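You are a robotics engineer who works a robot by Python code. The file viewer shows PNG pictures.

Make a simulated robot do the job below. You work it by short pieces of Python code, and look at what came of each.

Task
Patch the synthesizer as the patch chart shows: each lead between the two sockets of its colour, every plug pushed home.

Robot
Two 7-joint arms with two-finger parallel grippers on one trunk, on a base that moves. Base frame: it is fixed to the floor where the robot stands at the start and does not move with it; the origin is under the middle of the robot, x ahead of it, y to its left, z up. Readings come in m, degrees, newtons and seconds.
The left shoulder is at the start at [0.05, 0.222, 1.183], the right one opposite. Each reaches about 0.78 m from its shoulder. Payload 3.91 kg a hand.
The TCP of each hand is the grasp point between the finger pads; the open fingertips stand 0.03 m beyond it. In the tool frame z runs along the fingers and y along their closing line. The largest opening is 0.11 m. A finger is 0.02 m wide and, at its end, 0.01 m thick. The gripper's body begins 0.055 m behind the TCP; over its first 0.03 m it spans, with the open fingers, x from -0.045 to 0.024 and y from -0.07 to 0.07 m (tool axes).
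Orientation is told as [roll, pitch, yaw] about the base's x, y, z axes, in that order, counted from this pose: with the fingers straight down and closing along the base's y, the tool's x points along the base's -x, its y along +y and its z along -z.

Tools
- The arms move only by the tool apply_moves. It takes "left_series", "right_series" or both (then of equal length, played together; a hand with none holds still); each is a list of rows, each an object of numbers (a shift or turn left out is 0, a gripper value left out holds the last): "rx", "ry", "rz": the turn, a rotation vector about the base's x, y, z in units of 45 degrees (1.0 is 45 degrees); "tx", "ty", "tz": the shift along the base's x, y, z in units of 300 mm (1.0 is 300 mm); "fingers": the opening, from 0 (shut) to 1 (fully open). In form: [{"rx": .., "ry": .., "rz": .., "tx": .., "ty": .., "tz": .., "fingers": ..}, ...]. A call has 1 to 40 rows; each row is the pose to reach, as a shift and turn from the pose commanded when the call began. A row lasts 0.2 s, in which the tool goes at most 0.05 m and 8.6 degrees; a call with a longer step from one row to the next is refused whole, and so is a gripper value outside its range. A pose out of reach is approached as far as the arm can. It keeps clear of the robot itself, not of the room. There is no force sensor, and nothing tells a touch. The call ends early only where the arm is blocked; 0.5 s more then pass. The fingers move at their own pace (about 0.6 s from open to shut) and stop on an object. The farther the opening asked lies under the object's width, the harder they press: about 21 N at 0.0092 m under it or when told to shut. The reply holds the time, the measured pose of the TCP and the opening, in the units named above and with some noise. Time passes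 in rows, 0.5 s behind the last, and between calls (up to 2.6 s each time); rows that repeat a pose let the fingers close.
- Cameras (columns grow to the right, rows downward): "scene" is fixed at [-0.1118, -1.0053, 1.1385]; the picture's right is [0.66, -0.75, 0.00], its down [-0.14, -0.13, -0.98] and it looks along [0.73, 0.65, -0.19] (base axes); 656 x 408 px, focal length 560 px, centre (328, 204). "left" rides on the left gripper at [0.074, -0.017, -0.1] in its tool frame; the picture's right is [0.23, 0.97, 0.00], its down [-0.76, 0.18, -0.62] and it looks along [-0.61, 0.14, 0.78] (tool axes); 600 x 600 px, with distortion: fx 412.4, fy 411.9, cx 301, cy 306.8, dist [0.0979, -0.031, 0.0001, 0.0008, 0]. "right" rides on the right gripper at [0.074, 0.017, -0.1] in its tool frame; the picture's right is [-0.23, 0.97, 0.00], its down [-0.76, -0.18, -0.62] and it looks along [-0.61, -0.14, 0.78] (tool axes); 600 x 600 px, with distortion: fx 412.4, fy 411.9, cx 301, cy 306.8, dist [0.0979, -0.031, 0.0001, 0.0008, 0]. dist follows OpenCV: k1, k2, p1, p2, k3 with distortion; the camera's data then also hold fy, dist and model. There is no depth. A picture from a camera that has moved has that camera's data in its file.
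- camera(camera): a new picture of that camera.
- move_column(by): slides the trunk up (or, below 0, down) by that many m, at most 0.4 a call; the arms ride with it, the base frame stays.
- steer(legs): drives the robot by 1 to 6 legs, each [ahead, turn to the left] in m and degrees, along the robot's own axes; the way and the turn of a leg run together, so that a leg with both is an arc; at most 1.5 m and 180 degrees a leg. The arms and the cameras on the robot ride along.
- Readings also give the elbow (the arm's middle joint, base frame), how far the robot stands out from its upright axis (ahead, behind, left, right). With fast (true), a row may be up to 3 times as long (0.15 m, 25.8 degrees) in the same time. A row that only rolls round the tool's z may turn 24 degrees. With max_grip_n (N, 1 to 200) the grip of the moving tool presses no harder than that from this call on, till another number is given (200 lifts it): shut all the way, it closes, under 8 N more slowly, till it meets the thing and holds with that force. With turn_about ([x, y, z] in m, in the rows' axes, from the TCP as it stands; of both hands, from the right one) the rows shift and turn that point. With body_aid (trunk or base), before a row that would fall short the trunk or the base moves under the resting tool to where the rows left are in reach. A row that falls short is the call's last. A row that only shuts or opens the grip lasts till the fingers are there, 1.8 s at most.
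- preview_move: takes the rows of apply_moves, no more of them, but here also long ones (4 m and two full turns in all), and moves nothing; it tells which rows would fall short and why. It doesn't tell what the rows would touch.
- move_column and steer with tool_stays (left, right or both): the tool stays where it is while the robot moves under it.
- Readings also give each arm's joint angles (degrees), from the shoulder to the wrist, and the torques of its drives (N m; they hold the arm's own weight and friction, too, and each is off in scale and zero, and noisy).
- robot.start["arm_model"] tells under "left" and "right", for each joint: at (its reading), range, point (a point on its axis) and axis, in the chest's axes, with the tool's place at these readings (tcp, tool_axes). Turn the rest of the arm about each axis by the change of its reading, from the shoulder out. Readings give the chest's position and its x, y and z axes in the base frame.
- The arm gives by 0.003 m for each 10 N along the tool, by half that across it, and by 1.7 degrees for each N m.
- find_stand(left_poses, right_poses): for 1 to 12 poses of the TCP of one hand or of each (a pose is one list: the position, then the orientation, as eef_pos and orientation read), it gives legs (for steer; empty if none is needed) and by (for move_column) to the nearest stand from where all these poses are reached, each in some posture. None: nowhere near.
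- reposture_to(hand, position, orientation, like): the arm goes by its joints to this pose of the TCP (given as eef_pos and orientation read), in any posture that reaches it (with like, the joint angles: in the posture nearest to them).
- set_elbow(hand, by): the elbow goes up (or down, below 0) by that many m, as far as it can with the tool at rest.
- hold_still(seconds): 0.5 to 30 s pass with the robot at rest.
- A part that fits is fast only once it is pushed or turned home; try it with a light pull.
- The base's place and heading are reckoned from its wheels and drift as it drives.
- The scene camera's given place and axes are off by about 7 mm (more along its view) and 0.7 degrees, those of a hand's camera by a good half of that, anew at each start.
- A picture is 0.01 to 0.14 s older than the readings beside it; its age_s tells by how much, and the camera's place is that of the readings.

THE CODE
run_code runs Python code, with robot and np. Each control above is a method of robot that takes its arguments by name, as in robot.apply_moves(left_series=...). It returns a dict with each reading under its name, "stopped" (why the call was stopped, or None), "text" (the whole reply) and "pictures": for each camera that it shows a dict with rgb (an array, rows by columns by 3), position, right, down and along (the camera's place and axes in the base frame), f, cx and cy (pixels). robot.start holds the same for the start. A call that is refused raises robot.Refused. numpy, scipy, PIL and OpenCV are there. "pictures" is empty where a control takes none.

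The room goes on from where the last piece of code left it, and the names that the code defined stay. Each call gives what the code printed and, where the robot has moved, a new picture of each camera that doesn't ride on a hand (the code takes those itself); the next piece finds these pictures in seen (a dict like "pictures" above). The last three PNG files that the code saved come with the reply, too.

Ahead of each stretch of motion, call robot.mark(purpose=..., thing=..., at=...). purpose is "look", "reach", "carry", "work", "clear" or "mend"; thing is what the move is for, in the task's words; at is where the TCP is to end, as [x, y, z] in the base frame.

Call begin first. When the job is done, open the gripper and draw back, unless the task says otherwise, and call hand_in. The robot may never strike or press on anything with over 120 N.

Request:
begin()

```text
The code runs in /workdir/runs/start0.
time_s: 0.0
left_eef_pos: [0.458, 0.0865, 1.1252]
left_orientation: [0.1, 0.1, -0.1]
left_width: 0.1101
left_joint angles: [112.3, 25.4, -96.1, 88.0, -70.1, 94.3, -117.7]
left_joint torques: [12.32, -0.85, 5.42, -1.49, 0.03, 0.09, 0.04]
left_elbow: [0.3094, 0.3327, 1.287]
right_eef_pos: [0.2866, -0.1877, 1.1426]
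right_orientation: [0.1, 0.0, 0.0]
right_width: 0.1102
right_joint angles: [92.7, 51.0, -56.6, 130.6, -63.8, 114.9, -94.0]
right_joint torques: [7.92, -0.97, 3.33, -1.81, -0.1, 0.07, -0.01]
right_elbow: [0.2499, -0.4429, 1.2033]
trunk travel left (down, up): [-0.425, 0.057]
robot x, y, heading: [0.0006, -0.0012, -0.0]
stands out: [0.503, 0.293, 0.395, 0.512]
chest position: [-0.0003, -0.0002, 1.1826]
chest axes: [[1.0, 0.0, 0.0], [0.0, 1.0, 0.0], [0.0, 0.0, 1.0]]
at 0 s; pictures: scene
```

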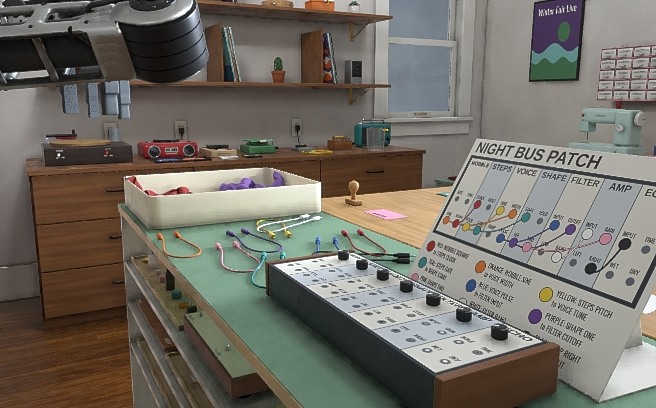

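```python
from PIL import Image
import cv2, json
print(robot.start.keys())
print({k:v for k,v in robot.start.items() if k not in('pictures',)})
P={}
for c in ['scene','left','right']:
    r=robot.camera(camera=c)
    p=r['pictures'][c]; P[c]=p
    print(c,{k:v for k,v in p.items() if k!='rgb'})
    im=Image.fromarray(p['rgb'])
    s=3 if c=='scene' else 2
    im.resize((im.width*s,im.height*s),Image.LANCZOS).save(f'{c}.png')
```

```text
dict_keys(['stopped', 'text', 'time_s', 'left_eef_pos', 'left_orientation', 'left_width', 'left_joint angles', 'left_joint torques', 'left_elbow', 'right_eef_pos', 'right_orientation', 'right_width', 'right_joint angles', 'right_joint torques', 'right_elbow', 'trunk travel left (down, up)', 'robot x, y, heading', 'stands out', 'chest position', 'chest axes', 'pictures', 'arm_model'])
{'stopped': None, 'text': 'time_s: 0.0\nleft_eef_pos: [0.458, 0.0865, 1.1252]\nleft_orientation: [0.1, 0.1, -0.1]\nleft_width: 0.1101\nleft_joint angles: [112.3, 25.4, -96.1, 88.0, -70.1, 94.3, -117.7]\nleft_joint torques: [12.32, -0.85, 5.42, -1.49, 0.03, 0.09, 0.04]\nleft_elbow: [0.3094, 0.3327, 1.287]\nright_eef_pos: [0.2866, -0.1877, 1.1426]\nright_orientation: [0.1, 0.0, 0.0]\nright_width: 0.1102\nright_joint angles: [92.7, 51.0, -56.6, 130.6, -63.8, 114.9, -94.0]\nright_joint torques: [7.92, -0.97, 3.33, -1.81, -0.1, 0.07, -0.01]\nright_elbow: [0.2499, -0.4429, 1.2033]\ntrunk travel left (down, up): [-0.425, 0.057]\nrobot x, y, heading: [0.0006, -0.0012, -0.0]\nstands out: [0.503, 0.293, 0.395, 0.512]\nchest position: [-0.0003, -0.0002, 1.1826]\nchest axes: [[1.0, 0.0, 0.0], [0.0, 1.0, 0.0], [0.0, 0.0, 1.0]]', 'time_s': 0.0, 'left_eef_pos': [0.458, 0.0865, 1.1252], 'left_orientation': [0.1, 0.1, -0.1], 'left_width': 0.1101, 'left_joint angles': [112.3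, 25.4, -96.1, 88.0, -70.1, 94.3, -117.7], 'left_joint torques': [12.32, -0.85, 5.42, -1.49, 0.03, 0.09, 0.04], 'left_elbow': [0.3094, 0.3327, 1.287], 'right_eef_pos': [0.2866, -0.1877, 1.1426], 'right_orientation': [0.1, 0.0, 0.0], 'right_width': 0.1102, 'right_joint angles': [92.7, 51.0, -56.6, 130.6, -63.8, 114.9, -94.0], 'right_joint torques': [7.92, -0.97, 3.33, -1.81, -0.1, 0.07, -0.01], 'right_elbow': [0.2499, -0.4429, 1.2033], 'trunk travel left (down, up)': [-0.425, 0.057], 'robot x, y, heading': [0.0006, -0.0012, -0.0], 'stands out': [0.503, 0.293, 0.395, 0.512], 'chest position': [-0.0003, -0.0002, 1.1826], 'chest axes': [[1.0, 0.0, 0.0], [0.0, 1.0, 0.0], [0.0, 0.0, 1.0]], 'arm_model': {'left': {'at': [112.25, 25.37, -96.06, 87.98, -70.08, 94.32, -117.66], 'range': [[-66.0, 170.0], [-23.0, 147.0], [-147.0, 147.0], [2.0, 144.0], [-164.0, 164.0], [-115.0, 115.0], [-172.0, 172.0]], 'point': [[0.05, 0.1578, 0.0], [0.05, 0.2222, 0.0], [0.1247, 0.2605, 0.0305], [0.3076, 0.3318, 0.1031], [0.3667, 0.2596, 0.1169], [0.4575, 0.0867, 0.1317], [0.4575, 0.0867, 0.0767]], 'axis': [[0.0, -1.0, 0.0], [-0.3787, 0.0, 0.9255], [-0.8363, -0.4285, -0.3421], [0.3347, 0.0954, -0.9375], [-0.4635, 0.8829, -0.0756], [0.8854, 0.4648, 0.0], [-0.0002, 0.0002, 1.0]], 'slides': [False, False, False, False, False, False, False], 'tcp': [0.4575, 0.0867, -0.0583], 'tool_axes': [[-1.0, -0.0007, -0.0002], [-0.0007, 1.0, -0.0002], [0.0002, -0.0002, -1.0]]}, 'right': {'at': [92.68, 50.98, -56.61, 130.6, -63.83, 114.91, -94.0], 'range': [[-66.0, 170.0], [-23.0, 147.0], [-147.0, 147.0], [2.0, 144.0], [-164.0, 164.0], [-115.0, 115.0], [-172.0, 172.0]], 'point': [[0.05, -0.1578, 0.0], [0.05, -0.2222, 0.0], [0.1061, -0.2916, 0.0026], [0.2496, -0.4429, 0.0204], [0.2731, -0.3645, 0.0672], [0.2855, -0.1873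, 0.1497], [0.2855, -0.1873, 0.0947]], 'axis': [[0.0, -1.0, 0.0], [0.0468, 0.0, -0.9989], [0.6289, -0.7769, 0.0295], [-0.4662, -0.3465, 0.814], [0.0632, 0.9047, 0.4213], [-0.9976, 0.0696, 0.0001], [-0.0001, 0.0001, -1.0]], 'slides': [False, False, False, False, False, False, False], 'tcp': [0.2854, -0.1873, -0.0403], 'tool_axes': [[-1.0, -0.0001, 0.0001], [-0.0001, 1.0, 0.0001], [-0.0001, 0.0001, -1.0]]}}}
scene {'position': array([-0.1118, -1.0053,  1.1385]), 'right': array([ 0.6641, -0.7476,  0.    ]), 'down': array([-0.1419, -0.1261, -0.9818]), 'along': array([ 0.734 ,  0.652 , -0.1898]), 'f': 560.5, 'cx': 328.0, 'cy': 204.0, 'age_s': 0.026}
left {'position': array([0.3839, 0.0698, 1.2255]), 'right': array([-2.286e-01,  9.735e-01,  3.000e-04]), 'down': array([0.762 , 0.1788, 0.6224]), 'along': array([ 0.6059,  0.1425, -0.7827]), 'f': 412.4, 'cx': 301.0, 'cy': 306.8, 'fy': 411.9, 'dist': array([ 0.0979, -0.031 ,  0.0001,  0.0008,  0.    ]), 'model': 'radial', 'age_s': 0.021}
right {'position': array([ 0.2123, -0.17  ,  1.2425]), 'right': array([2.261e-01, 9.741e-01, 3.000e-04]), 'down': array([ 0.7616, -0.177 ,  0.6234]), 'along': array([ 0.6073, -0.1408, -0.7818]), 'f': 412.4, 'cx': 301.0, 'cy': 306.8, 'fy': 411.9, 'dist': array([ 0.0979, -0.031 ,  0.0001,  0.0008,  0.    ]), 'model': 'radial', 'age_s': 0.026}
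at 0 s; pictures: scene.png, left.png, right.png
```

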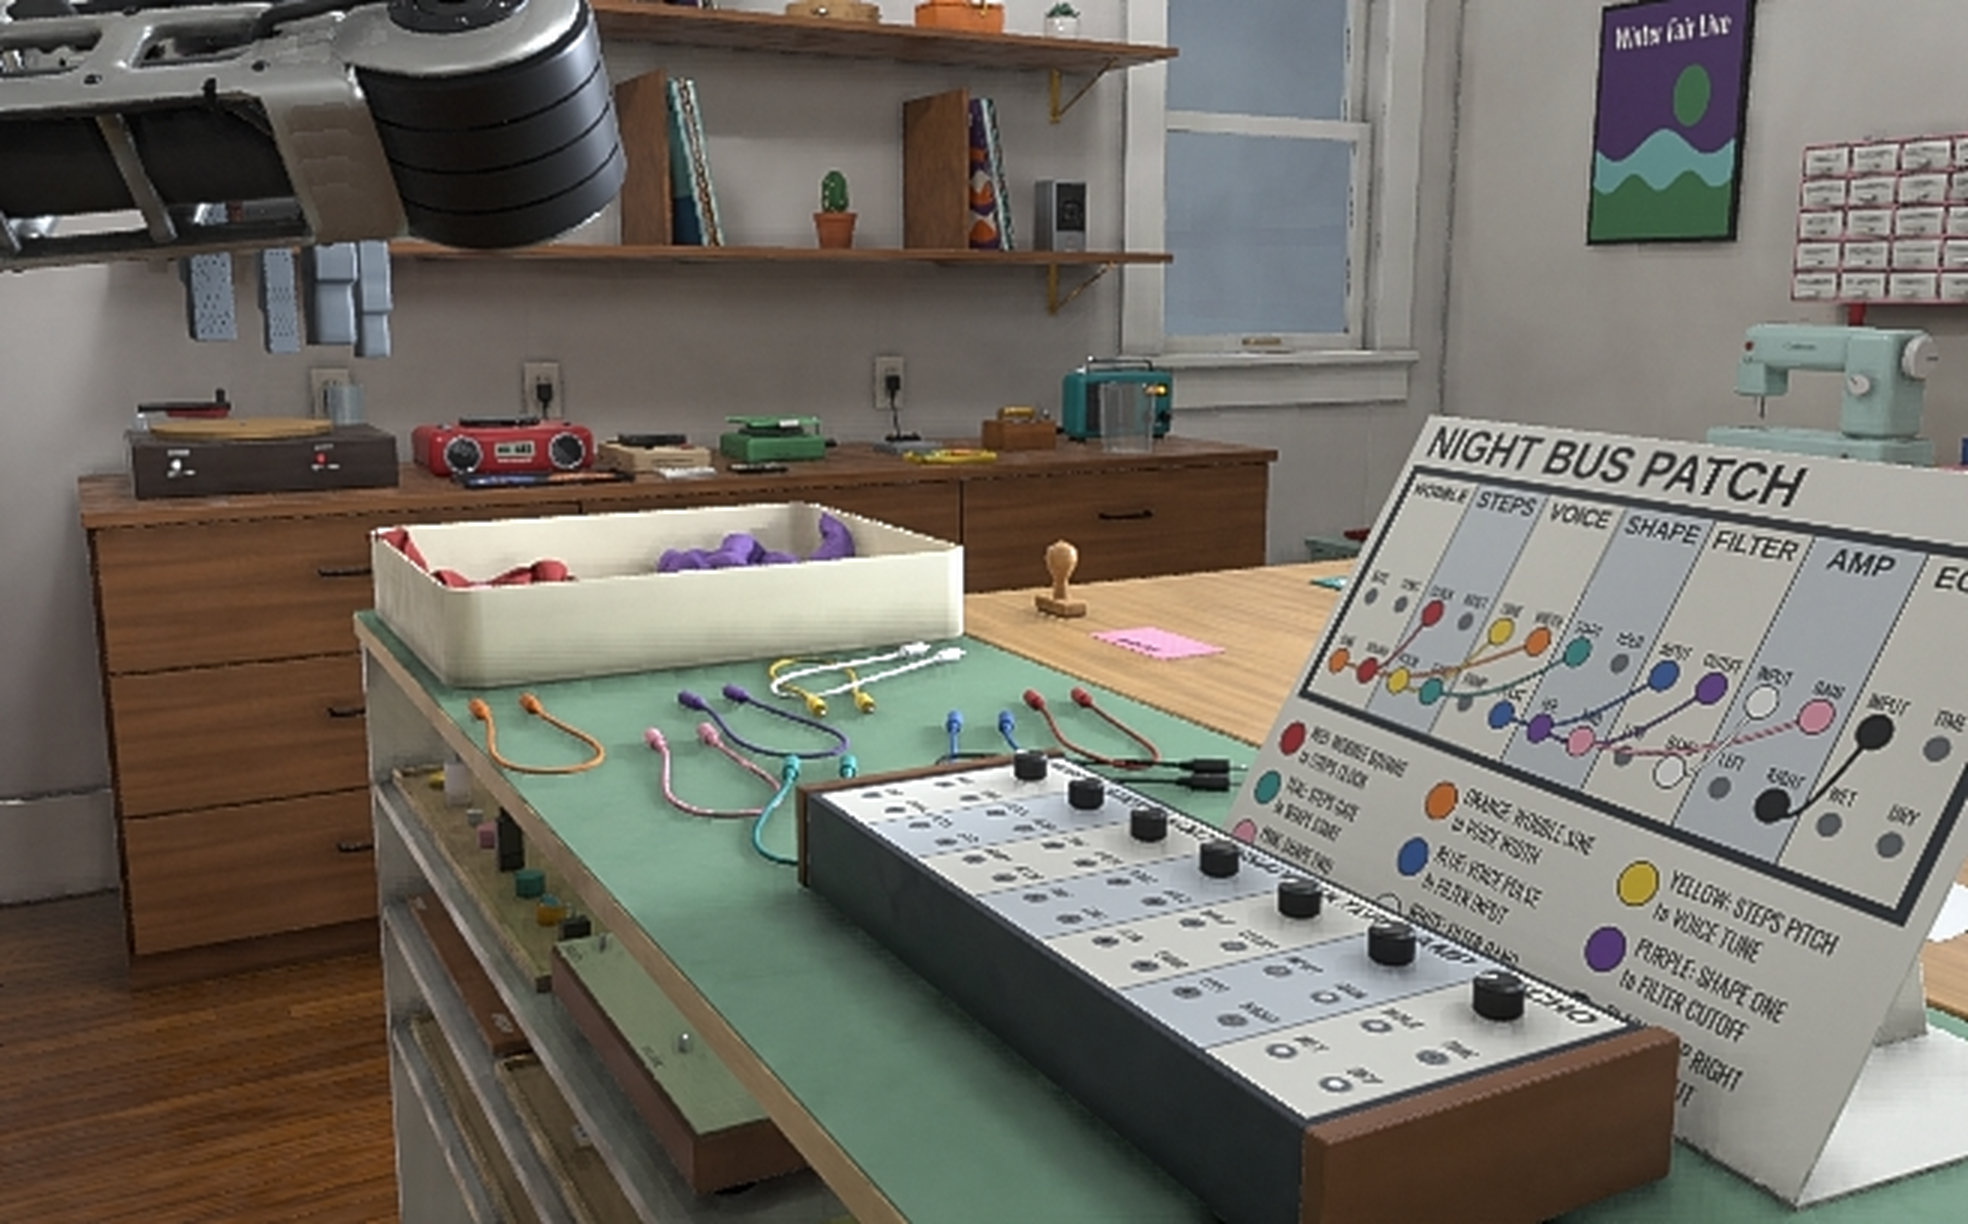

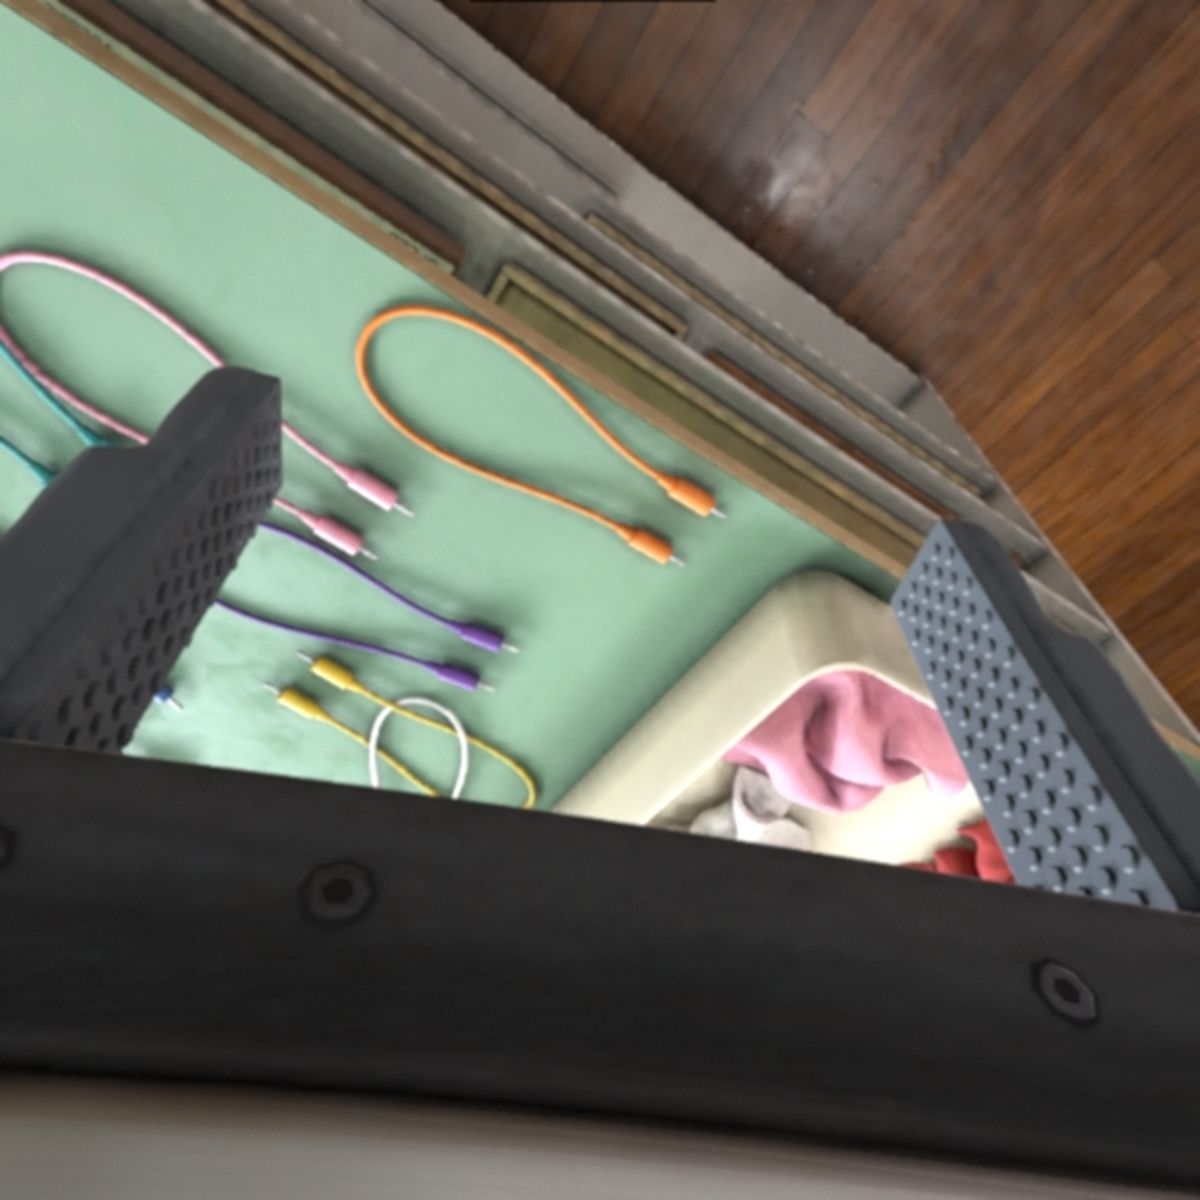

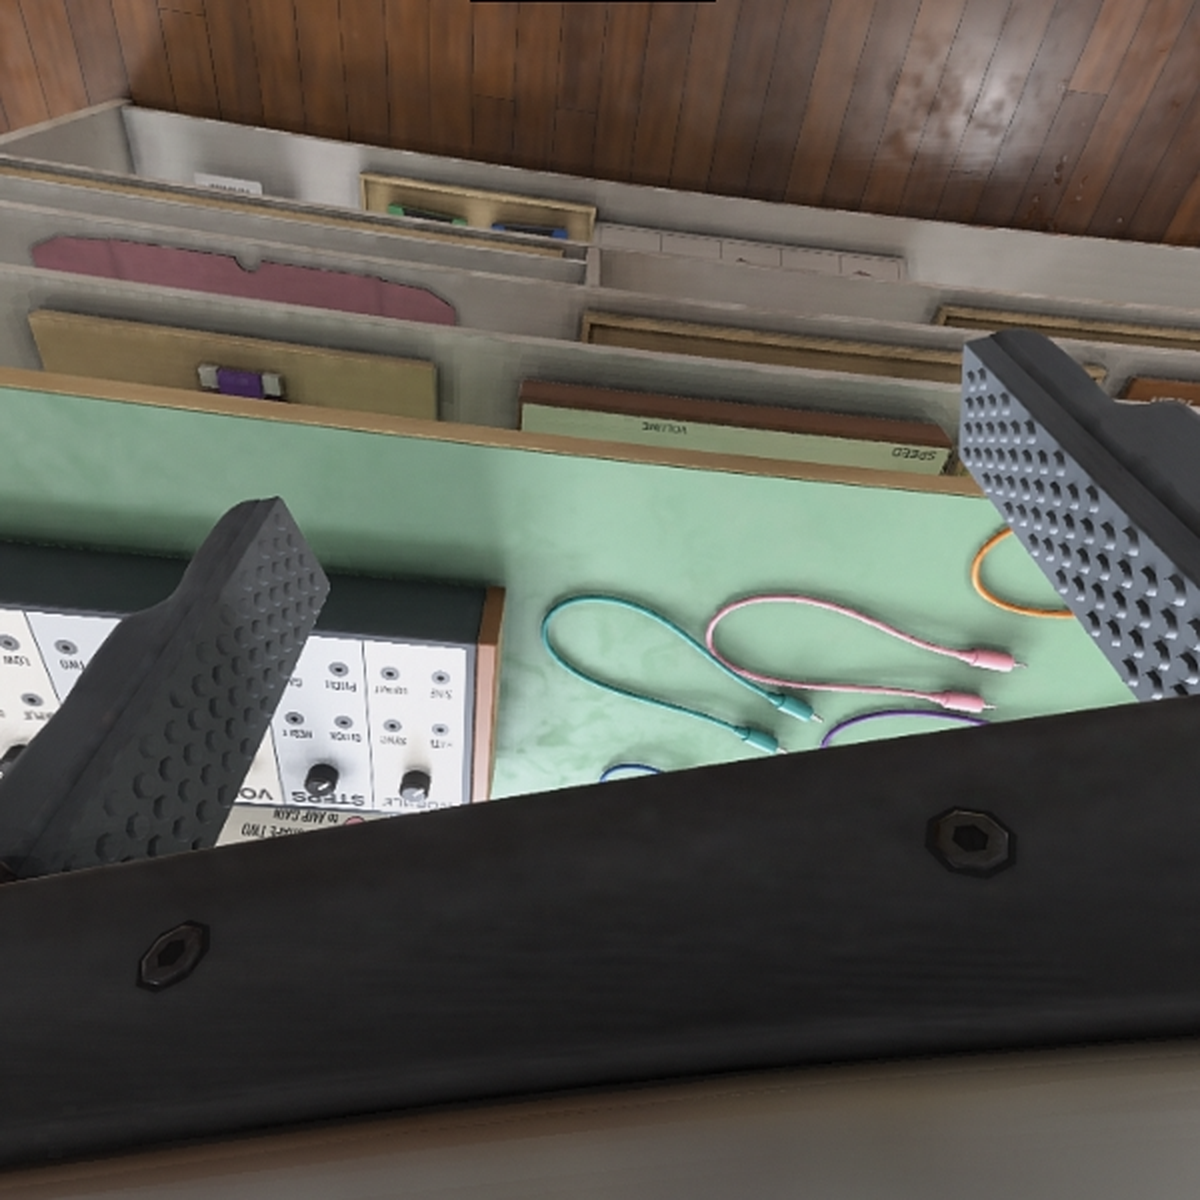

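```python
def avg(c,n=8):
    L=[robot.camera(camera=c)['pictures'][c] for i in range(n)]
    p=dict(L[0]); p['rgb']=np.mean([l['rgb'].astype(float) for l in L],0).round().astype(np.uint8)
    for k in ['position','right','down','along']:
        p[k]=np.mean([l[k] for l in L],0)
    return p
S0=avg('scene',10); L0=avg('left',4); R0=avg('right',4)
def crop(p,x0,y0,x1,y1,s,name,rot=False):
    im=Image.fromarray(p['rgb']).crop((x0,y0,x1,y1)); im=im.resize((int(im.width*s),int(im.height*s)),Image.BICUBIC)
    if rot: im=im.rotate(180)
    im.save(name)
crop(S0,410,130,656,408,5.5,'a.png')
crop(S0,140,190,440,310,6,'b.png')
crop(S0,255,240,570,400,6,'c.png')
```

```text
at 0 s; pictures: a.png, b.png, c.png
```

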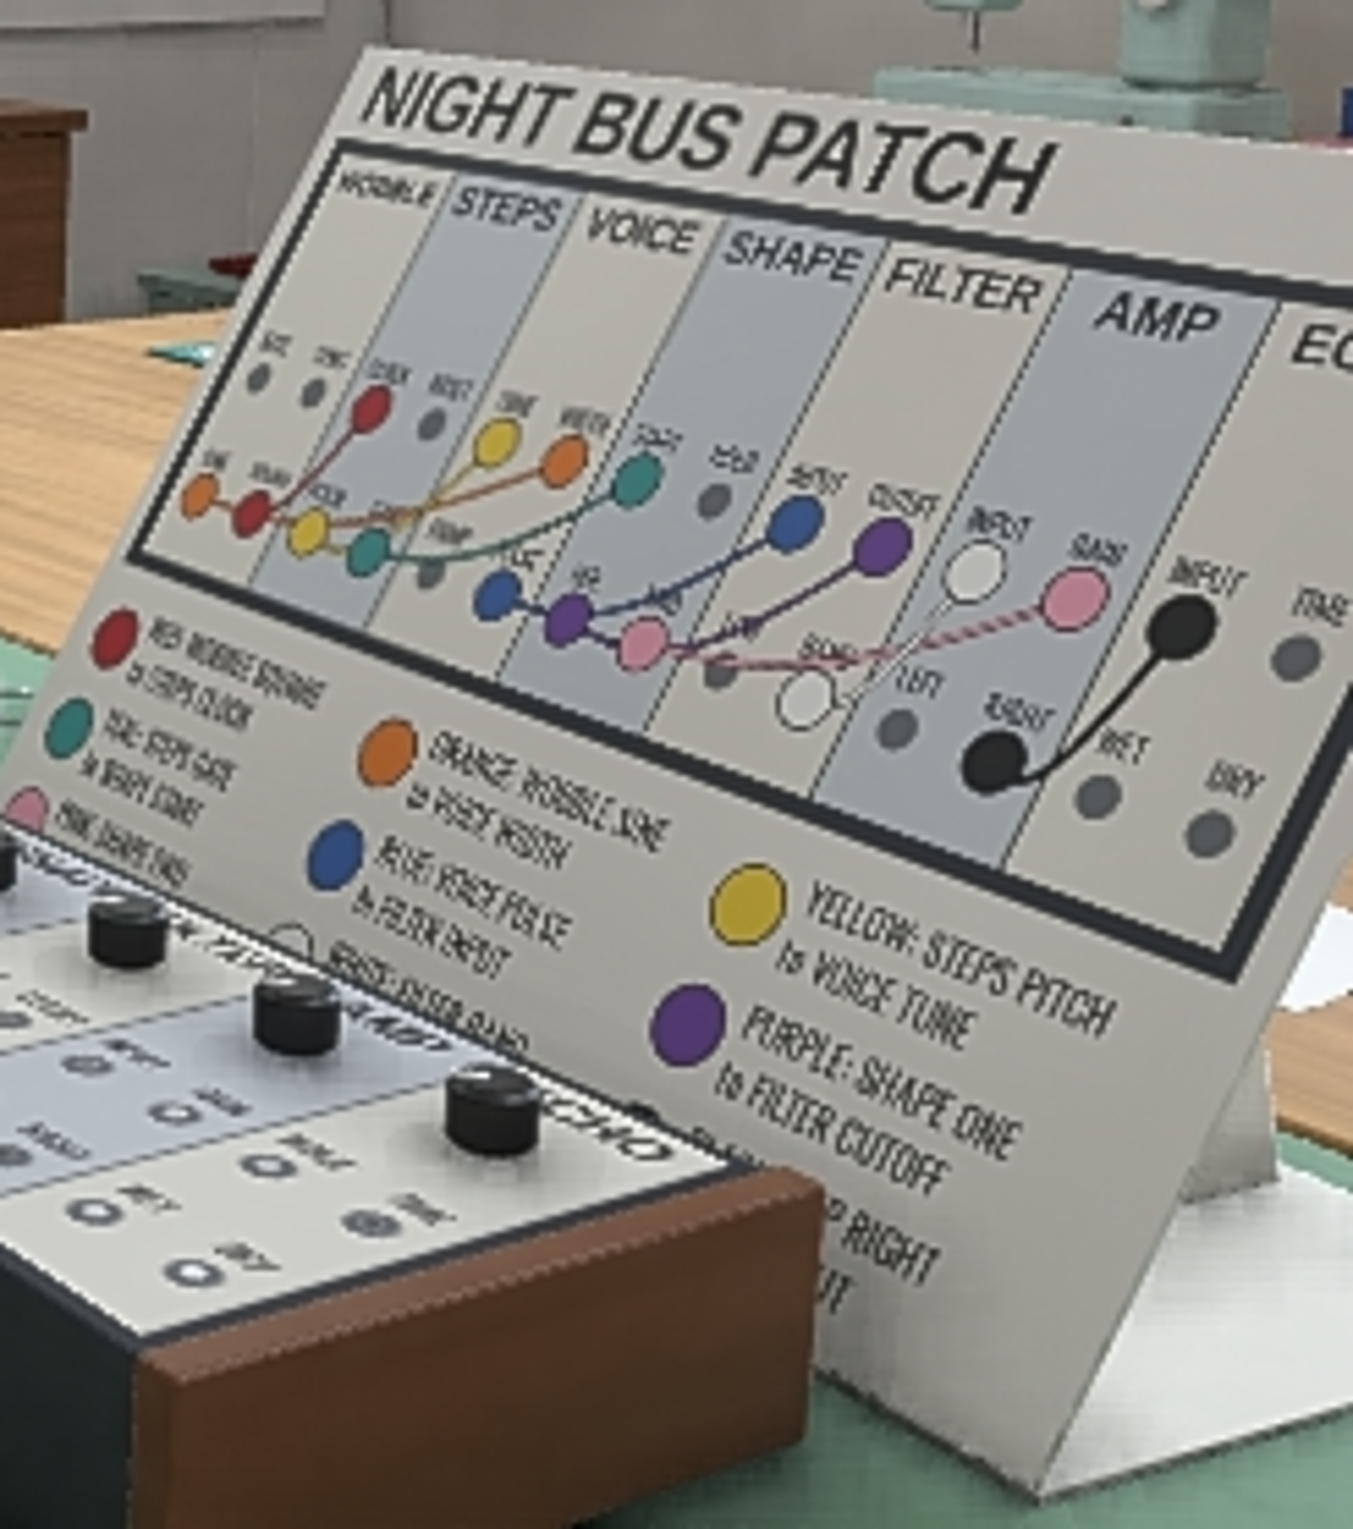

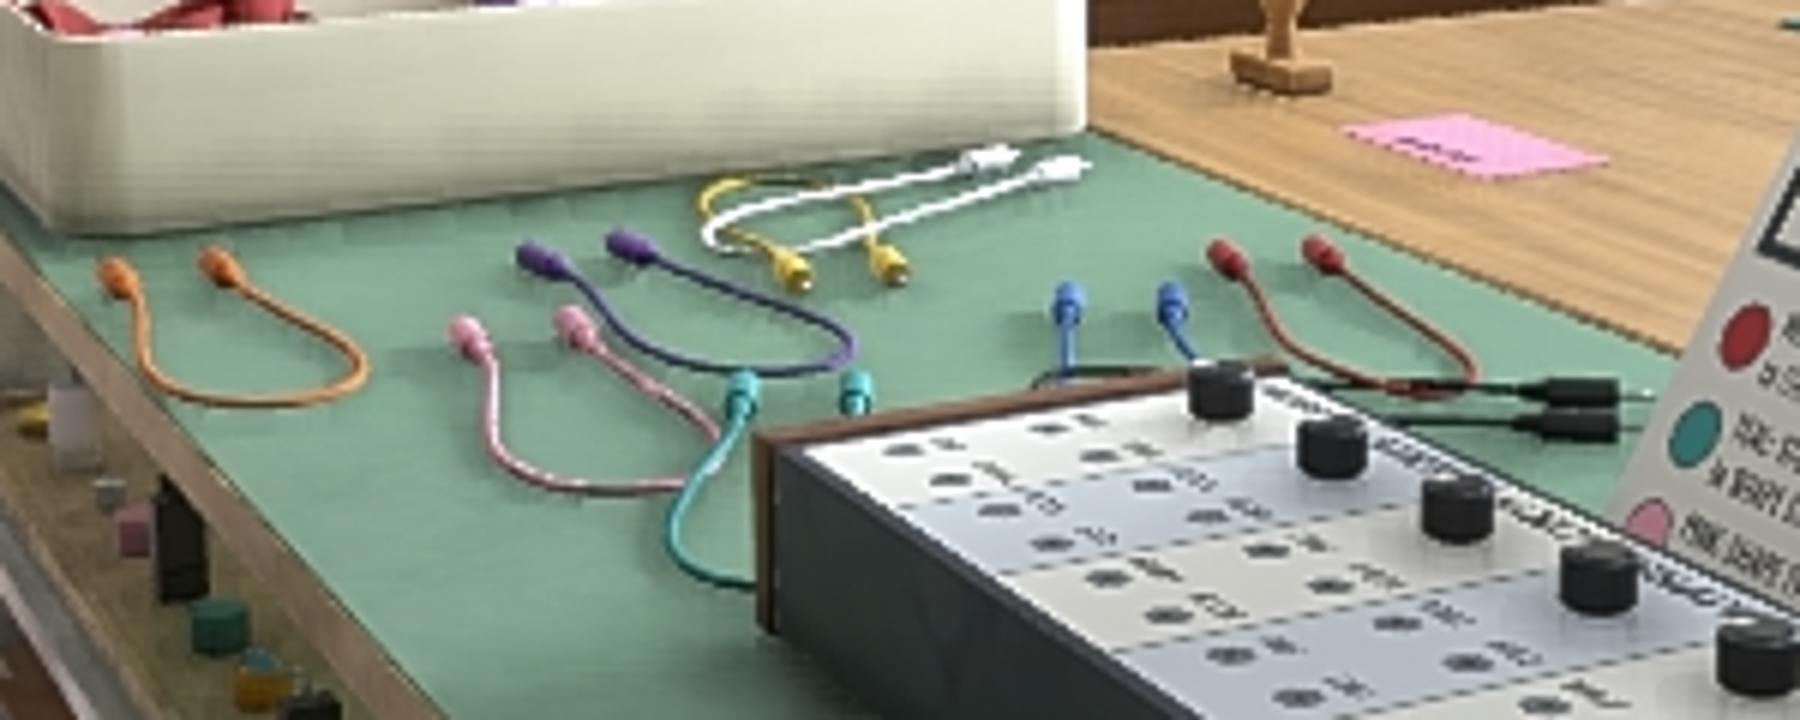

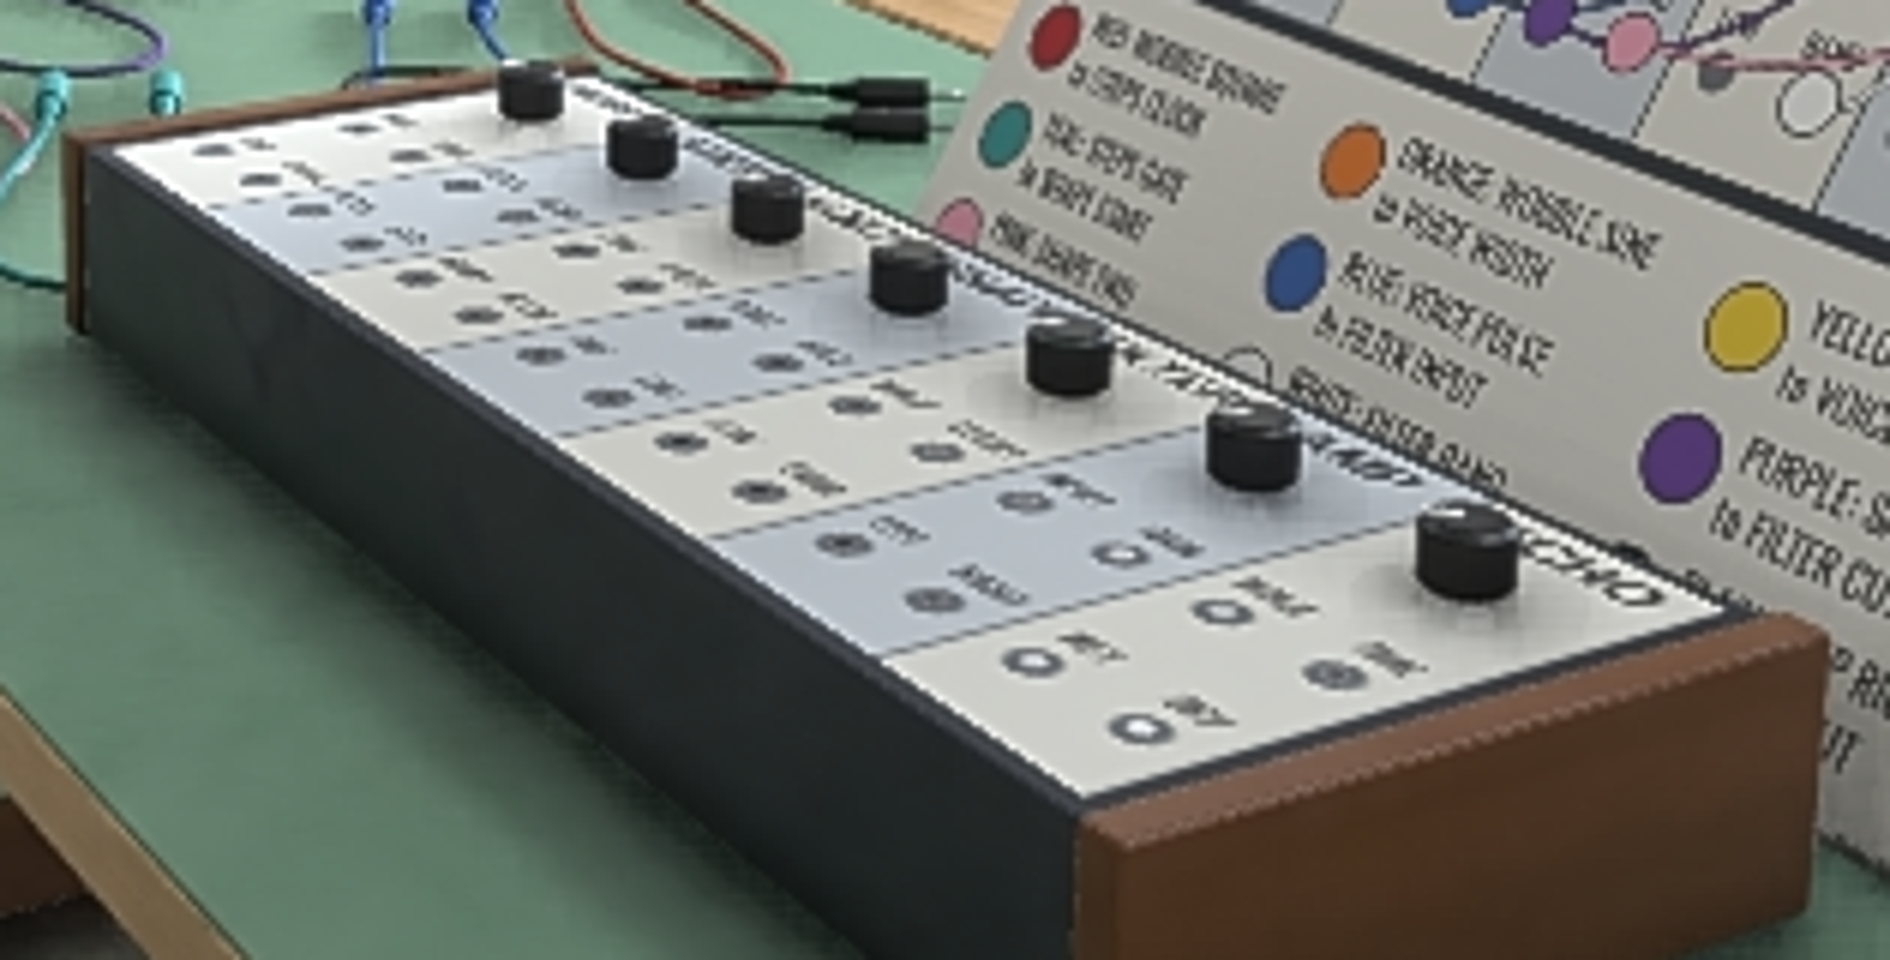

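```python
from scipy.spatial.transform import Rotation as Rot
from scipy.optimize import least_squares
def KD(p):
    K=np.array([[p['f'],0,p['cx']],[0,p.get('fy',p['f']),p['cy']],[0,0,1.]])
    return K,np.array(p.get('dist',np.zeros(5)),float)
def Rc(p):
    M=np.stack([p['right'],p['down'],p['along']],1).astype(float)
    u,s,vt=np.linalg.svd(M); return u@vt
def ray(p,u,v):
    K,D=KD(p)
    x=cv2.undistortPoints(np.array([[[u,v]]],float),K,D)[0,0]
    d=Rc(p)@np.array([x[0],x[1],1.]); return np.array(p['position'],float),d/np.linalg.norm(d)
def proj(p,X):
    K,D=KD(p); X=np.atleast_2d(np.array(X,float))
    Y=(X-p['position'])@Rc(p)
    return cv2.projectPoints(Y.reshape(-1,1,3),np.zeros(3),np.zeros(3),K,D)[0].reshape(-1,2)
def onz(p,u,v,z):
    o,d=ray(p,u,v); return o+d*(z-o[2])/d[2]
def tri(obs):
    A=np.zeros((3,3));b=np.zeros(3);rs=[ray(*o) for o in obs]
    for o,d in rs:
        M=np.eye(3)-np.outer(d,d);A+=M;b+=M@o
    X=np.linalg.solve(A,b)
    return X,[np.linalg.norm(np.cross(X-o,d)) for o,d in rs]
np.set_printoptions(precision=4,suppress=True,linewidth=160)
sb=lambda x,y:(140+x/6,190+y/6)
sc=lambda x,y:(255+x/6,240+y/6)
print('pinkA',tri([(S0,*sb(468,336)),(L0,372/2,489/2),(R0,992/2,660/2)]))
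print('pinkB',tri([(S0,*sb(575,326)),(L0,339/2,535/2),(R0,961/2,700/2)]))
print('pinkA LR',tri([(L0,372/2,489/2),(R0,992/2,660/2)]))
print('orA',tri([(S0,*sb(117,277)),(L0,692/2,496/2)]))
print('orB',tri([(S0,*sb(220,267)),(L0,651/2,545/2)]))
print('tealA',tri([(S0,*sb(742,390)),(R0,796/2,708/2)]))
print('B0',tri([(S0,*sc(215,149)),(R0,441/2,678/2)]))
print('B1',tri([(S0,*sc(260,180)),(R0,390/2,673/2)]))
print('B2',tri([(S0,*sc(310,210)),(R0,339/2,669/2)]))
print('T0',tri([(S0,*sc(360,128)),(R0,441/2,730/2)]))
print('T1',tri([(S0,*sc(410,155)),(R0,392/2,726/2)]))
print('T2',tri([(S0,*sc(462,185)),(R0,343/2,722/2)]))
print('T3',tri([(S0,*sc(518,216)),(R0,294/2,719/2)]))
print('B7',tri([(S0,*sc(608,397)),(R0,66/2,647/2)]))
```

```text
pinkA (array([0.6471, 0.0006, 0.807 ]), [np.float64(0.005111034173285025), np.float64(0.0042514889449390934), np.float64(0.004781646644759986)])
pinkB (array([ 0.6839, -0.0172,  0.8062]), [np.float64(0.0045908132369754315), np.float64(0.0037002948697054563), np.float64(0.003942478602859928)])
pinkA LR (array([ 0.6393, -0.0006,  0.8206]), [np.float64(0.0010201318644441173), np.float64(0.0010201318644442166)])
orA (array([0.6087, 0.1788, 0.8041]), [np.float64(0.0036214635588254604), np.float64(0.0036214635588252635)])
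orB (array([0.6475, 0.1646, 0.8036]), [np.float64(0.0035341610257741455), np.float64(0.0035341610257740956)])
tealA (array([ 0.67 , -0.128,  0.803]), [np.float64(0.003001443544159109), np.float64(0.0030014435441589995)])
B0 (array([ 0.5353, -0.3485,  0.8573]), [np.float64(0.0032304183313503344), np.float64(0.003230418331350379)])
B1 (array([ 0.5239, -0.3779,  0.8572]), [np.float64(0.0033822868407251154), np.float64(0.0033822868407251986)])
B2 (array([ 0.5135, -0.4069,  0.8574]), [np.float64(0.003314285345416049), np.float64(0.0033142853454162526)])
T0 (array([ 0.5793, -0.3642,  0.8573]), [np.float64(0.0037727833025289993), np.float64(0.003772783302529029)])
T1 (array([ 0.568 , -0.3939,  0.8578]), [np.float64(0.0036235703935391245), np.float64(0.003623570393538922)])
T2 (array([ 0.5569, -0.4232,  0.8579]), [np.float64(0.003658408489647), np.float64(0.0036584084896469733)])
T3 (array([ 0.5466, -0.4522,  0.858 ]), [np.float64(0.0038057961957846465), np.float64(0.003805796195784651)])
B7 (array([ 0.4597, -0.5525,  0.8579]), [np.float64(0.0034851857200574364), np.float64(0.003485185720057398)])
at 0 s; pictures: none, as the robot has not moved
```

```python
from PIL import ImageDraw
def ortho(p,z,c,w,h,res,ang=0,grid=0.05,name=None):
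    # picture: up = direction ang (from +x), left = +90deg
    a=np.radians(ang); e1=np.array([np.cos(a),np.sin(a),0]); e2=np.array([-np.sin(a),np.cos(a),0])
    W,H=int(w/res),int(h/res)
    uu,vv=np.meshgrid(np.arange(W),np.arange(H))
    X=np.array([c[0],c[1],z])+(-(vv-H/2)*res)[...,None]*e1+(-(uu-W/2)*res)[...,None]*e2
    Y=(X.reshape(-1,3)-p['position'])@Rc(p)
    K,D=KD(p); zz=np.maximum(Y[:,2],1e-3); x=Y[:,0]/zz;y=Y[:,1]/zz;r2=x*x+y*y
    f=1+D[0]*r2+D[1]*r2*r2
    xd=x*f+2*D[2]*x*y+D[3]*(r2+2*x*x); yd=y*f+D[2]*(r2+2*y*y)+2*D[3]*x*y
    mx=K[0,0]*xd+K[0,2];my=K[1,1]*yd+K[1,2]; mx[r2>2]=-10
    out=cv2.remap(p['rgb'],mx.reshape(H,W).astype(np.float32),my.reshape(H,W).astype(np.float32),cv2.INTER_CUBIC)
    im=Image.fromarray(out); d=ImageDraw.Draw(im)
    def topx(q):
        v=np.array([q[0]-c[0],q[1]-c[1],0]); return (W/2-v@e2/res,H/2-v@e1/res)
    if grid:
        R=max(w,h)
        for gx in np.arange(np.floor((c[0]-R)/grid),np.ceil((c[0]+R)/grid))*grid:
            for gy in np.arange(np.floor((c[1]-R)/grid),np.ceil((c[1]+R)/grid))*grid:
                u,v=topx((gx,gy))
                if 0<=u<W and 0<=v<H:
                    d.line([u-3,v,u+3,v],fill=(255,0,0));d.line([u,v-3,u,v+3],fill=(255,0,0))
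                    if round(gx/grid)%2==0 and round(gy/grid)%2==0: d.text((u+3,v+2),f'{gx:.2f},{gy:.2f}',fill=(255,0,0))
    if name: im.save(name)
    return im
ortho(S0,0.805,(0.7,-0.25),1.5,0.9,0.001,0,name='a.png')
ortho(L0,0.81,(0.7,-0.25),1.5,0.9,0.001,0,name='b.png')
ortho(R0,0.81,(0.7,-0.25),1.5,0.9,0.001,0,name='c.png')
```

```text
at 0 s; pictures: a.png, b.png, c.png
```

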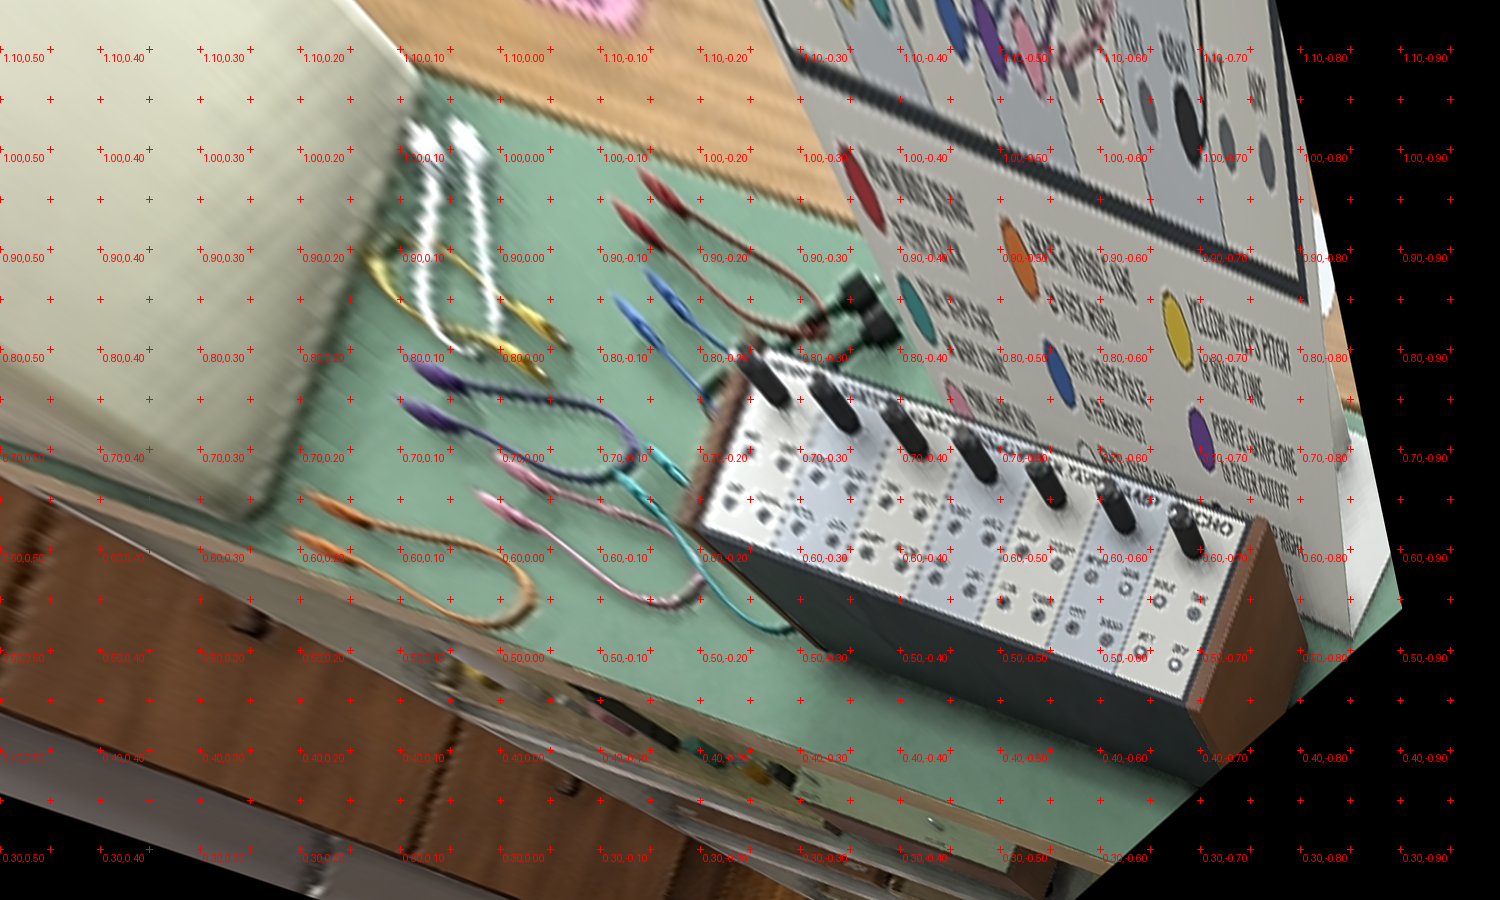

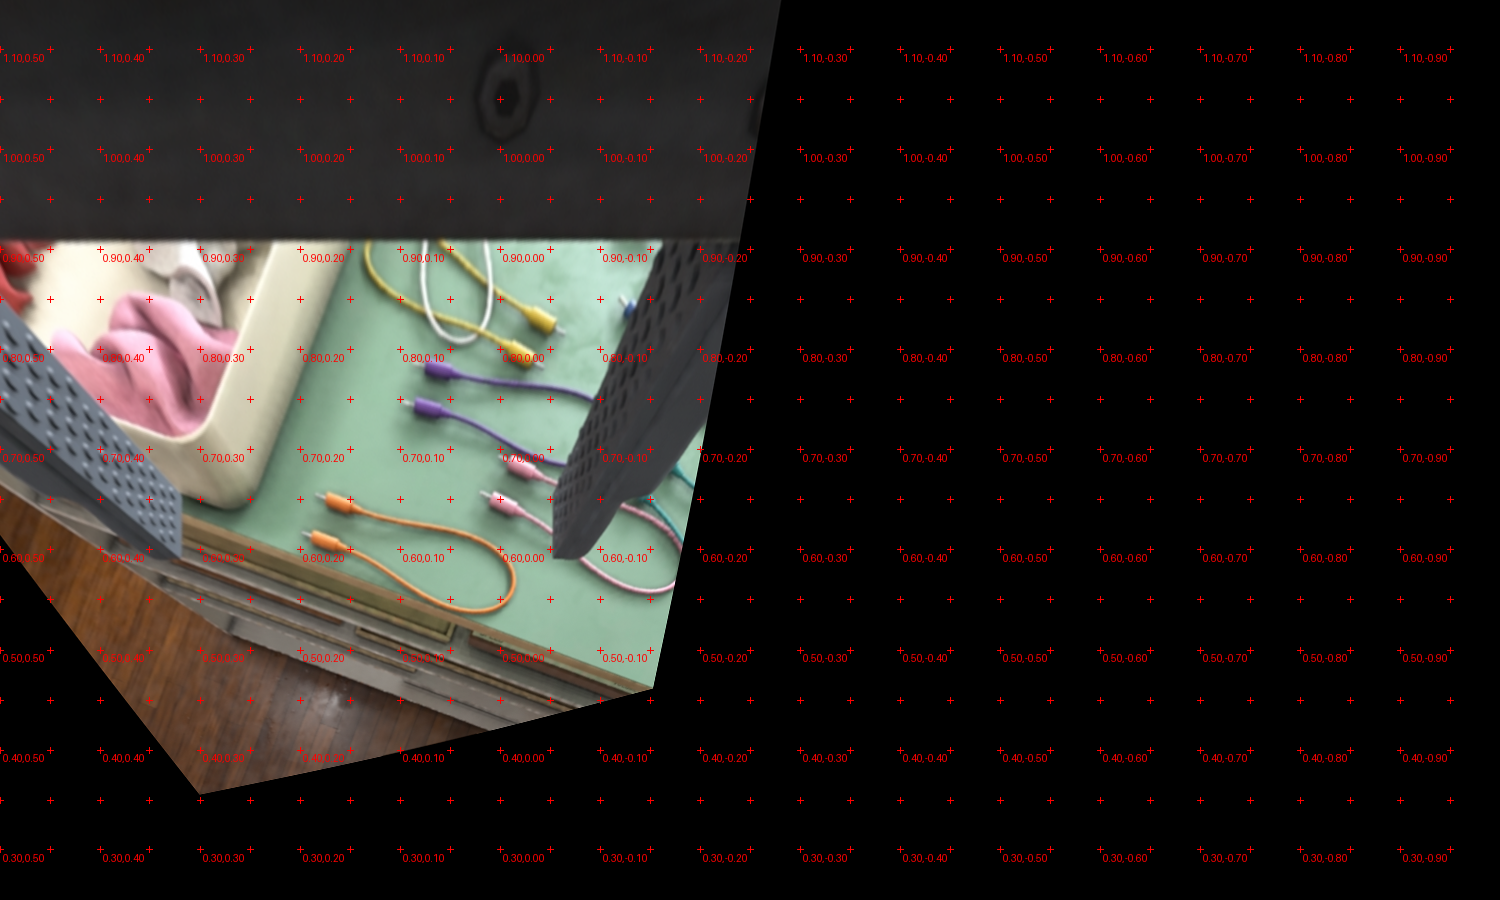

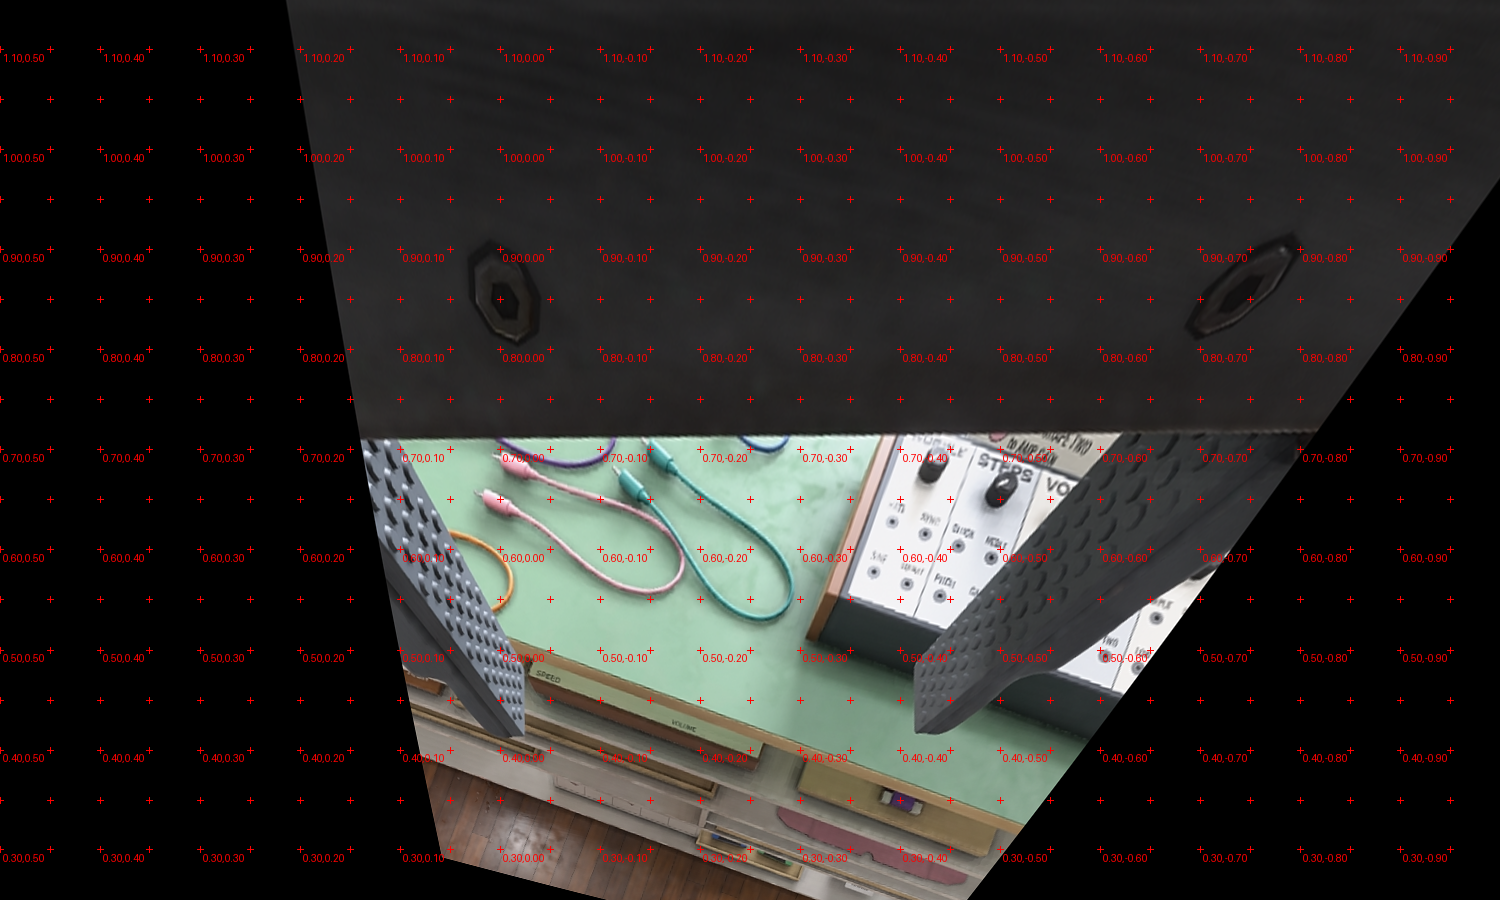

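```python
sa=lambda x,y:(410+x/5.5,130+y/5.5)
ZT=0.80
for n,q in dict(chartBR=sa(1040,1500),chartB2=sa(820,1375),foot=sa(1353,1410)).items(): print(n,onz(S0,*q,ZT))
print('edge',[onz(R0,*q,ZT) for q in [(5,185),(250,213),(480,240)]],[onz(L0,*q,ZT) for q in [(30,8),(250,152),(440,270)]])
print('tray',onz(S0,*sb(85,235),ZT),onz(S0,*sb(1085,130),ZT))
# chart: fit plane through the bottom edge with rectangle constraints
BR=onz(S0,*sa(1040,1500),ZT)
obs=dict(TL=sa(365,45),fTL=sa(335,137),fBL=sa(125,560),fBR=sa(1238,985),Le=sa(0,755),Re=sa(1353,865),fR=sa(1353,715),Te=sa(1353,155))
def chartpts(x):
    yaw,lean=x; ev=np.array([-np.sin(yaw),np.cos(yaw),0]); eu=np.array([np.cos(yaw),np.sin(yaw),0]); es=eu*np.sin(lean)+np.array([0,0,np.cos(lean)]); n=np.cross(ev,es)
    out={}
    for k,q in obs.items():
        o,d=ray(S0,*q); X=o+d*((BR-o)@n)/(d@n); out[k]=np.array([(X-BR)@ev,(X-BR)@es,*X])
    return out
def res(x):
    o=chartpts(x); return [o['TL'][0]-o['Le'][0],o['fTL'][0]-o['fBL'][0],o['fBL'][1]-o['fBR'][1],o['Re'][0],o['TL'][1]-o['Te'][1]]
s=least_squares(res,[-0.35,0.4]); print(np.degrees(s.x),s.fun)
for k,v in chartpts(s.x).items(): print(k,v)
crop(L0,110,300,300,420,7,'a.png',True)
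crop(R0,250,280,530,400,5,'b.png',True)
crop(L0,290,220,380,300,12,'c.png',True)
```

```text
chartBR [ 0.5206 -0.8507  0.8   ]
chartB2 [ 0.5428 -0.7986  0.8   ]
foot [ 0.6037 -0.89    0.8   ]
edge [array([ 0.3212, -0.5212,  0.8   ]), array([ 0.4075, -0.2757,  0.8   ]), array([ 0.5048, -0.0183,  0.8   ])] [array([ 0.4635, -0.1358,  0.8   ]), array([0.5314, 0.0519, 0.8   ]), array([0.6188, 0.2989, 0.8   ])]
tray [0.6432 0.2656 0.8   ] [1.0933 0.0937 0.8   ]
[-24.6551  30.1171] [-0.0015  0.0026 -0.0002 -0.0001  0.0012]
TL [ 0.4283  0.3031  0.8374 -0.5248  1.0621]
fTL [ 0.4201  0.2694  0.8187 -0.5253  1.033 ]
fBL [ 0.4174  0.1133  0.7464 -0.495   0.898 ]
fBR [ 0.0107  0.1135  0.5768 -0.8647  0.8982]
Le [ 0.4298  0.0379  0.7172 -0.4679  0.8328]
Re [-0.0001  0.1452  0.5868 -0.8811  0.9256]
fR [ 0.0143  0.1756  0.6066 -0.8744  0.9519]
Te [ 0.0741  0.3019  0.6891 -0.8465  1.0611]
at 0 s; pictures: a.png, b.png, c.png
```

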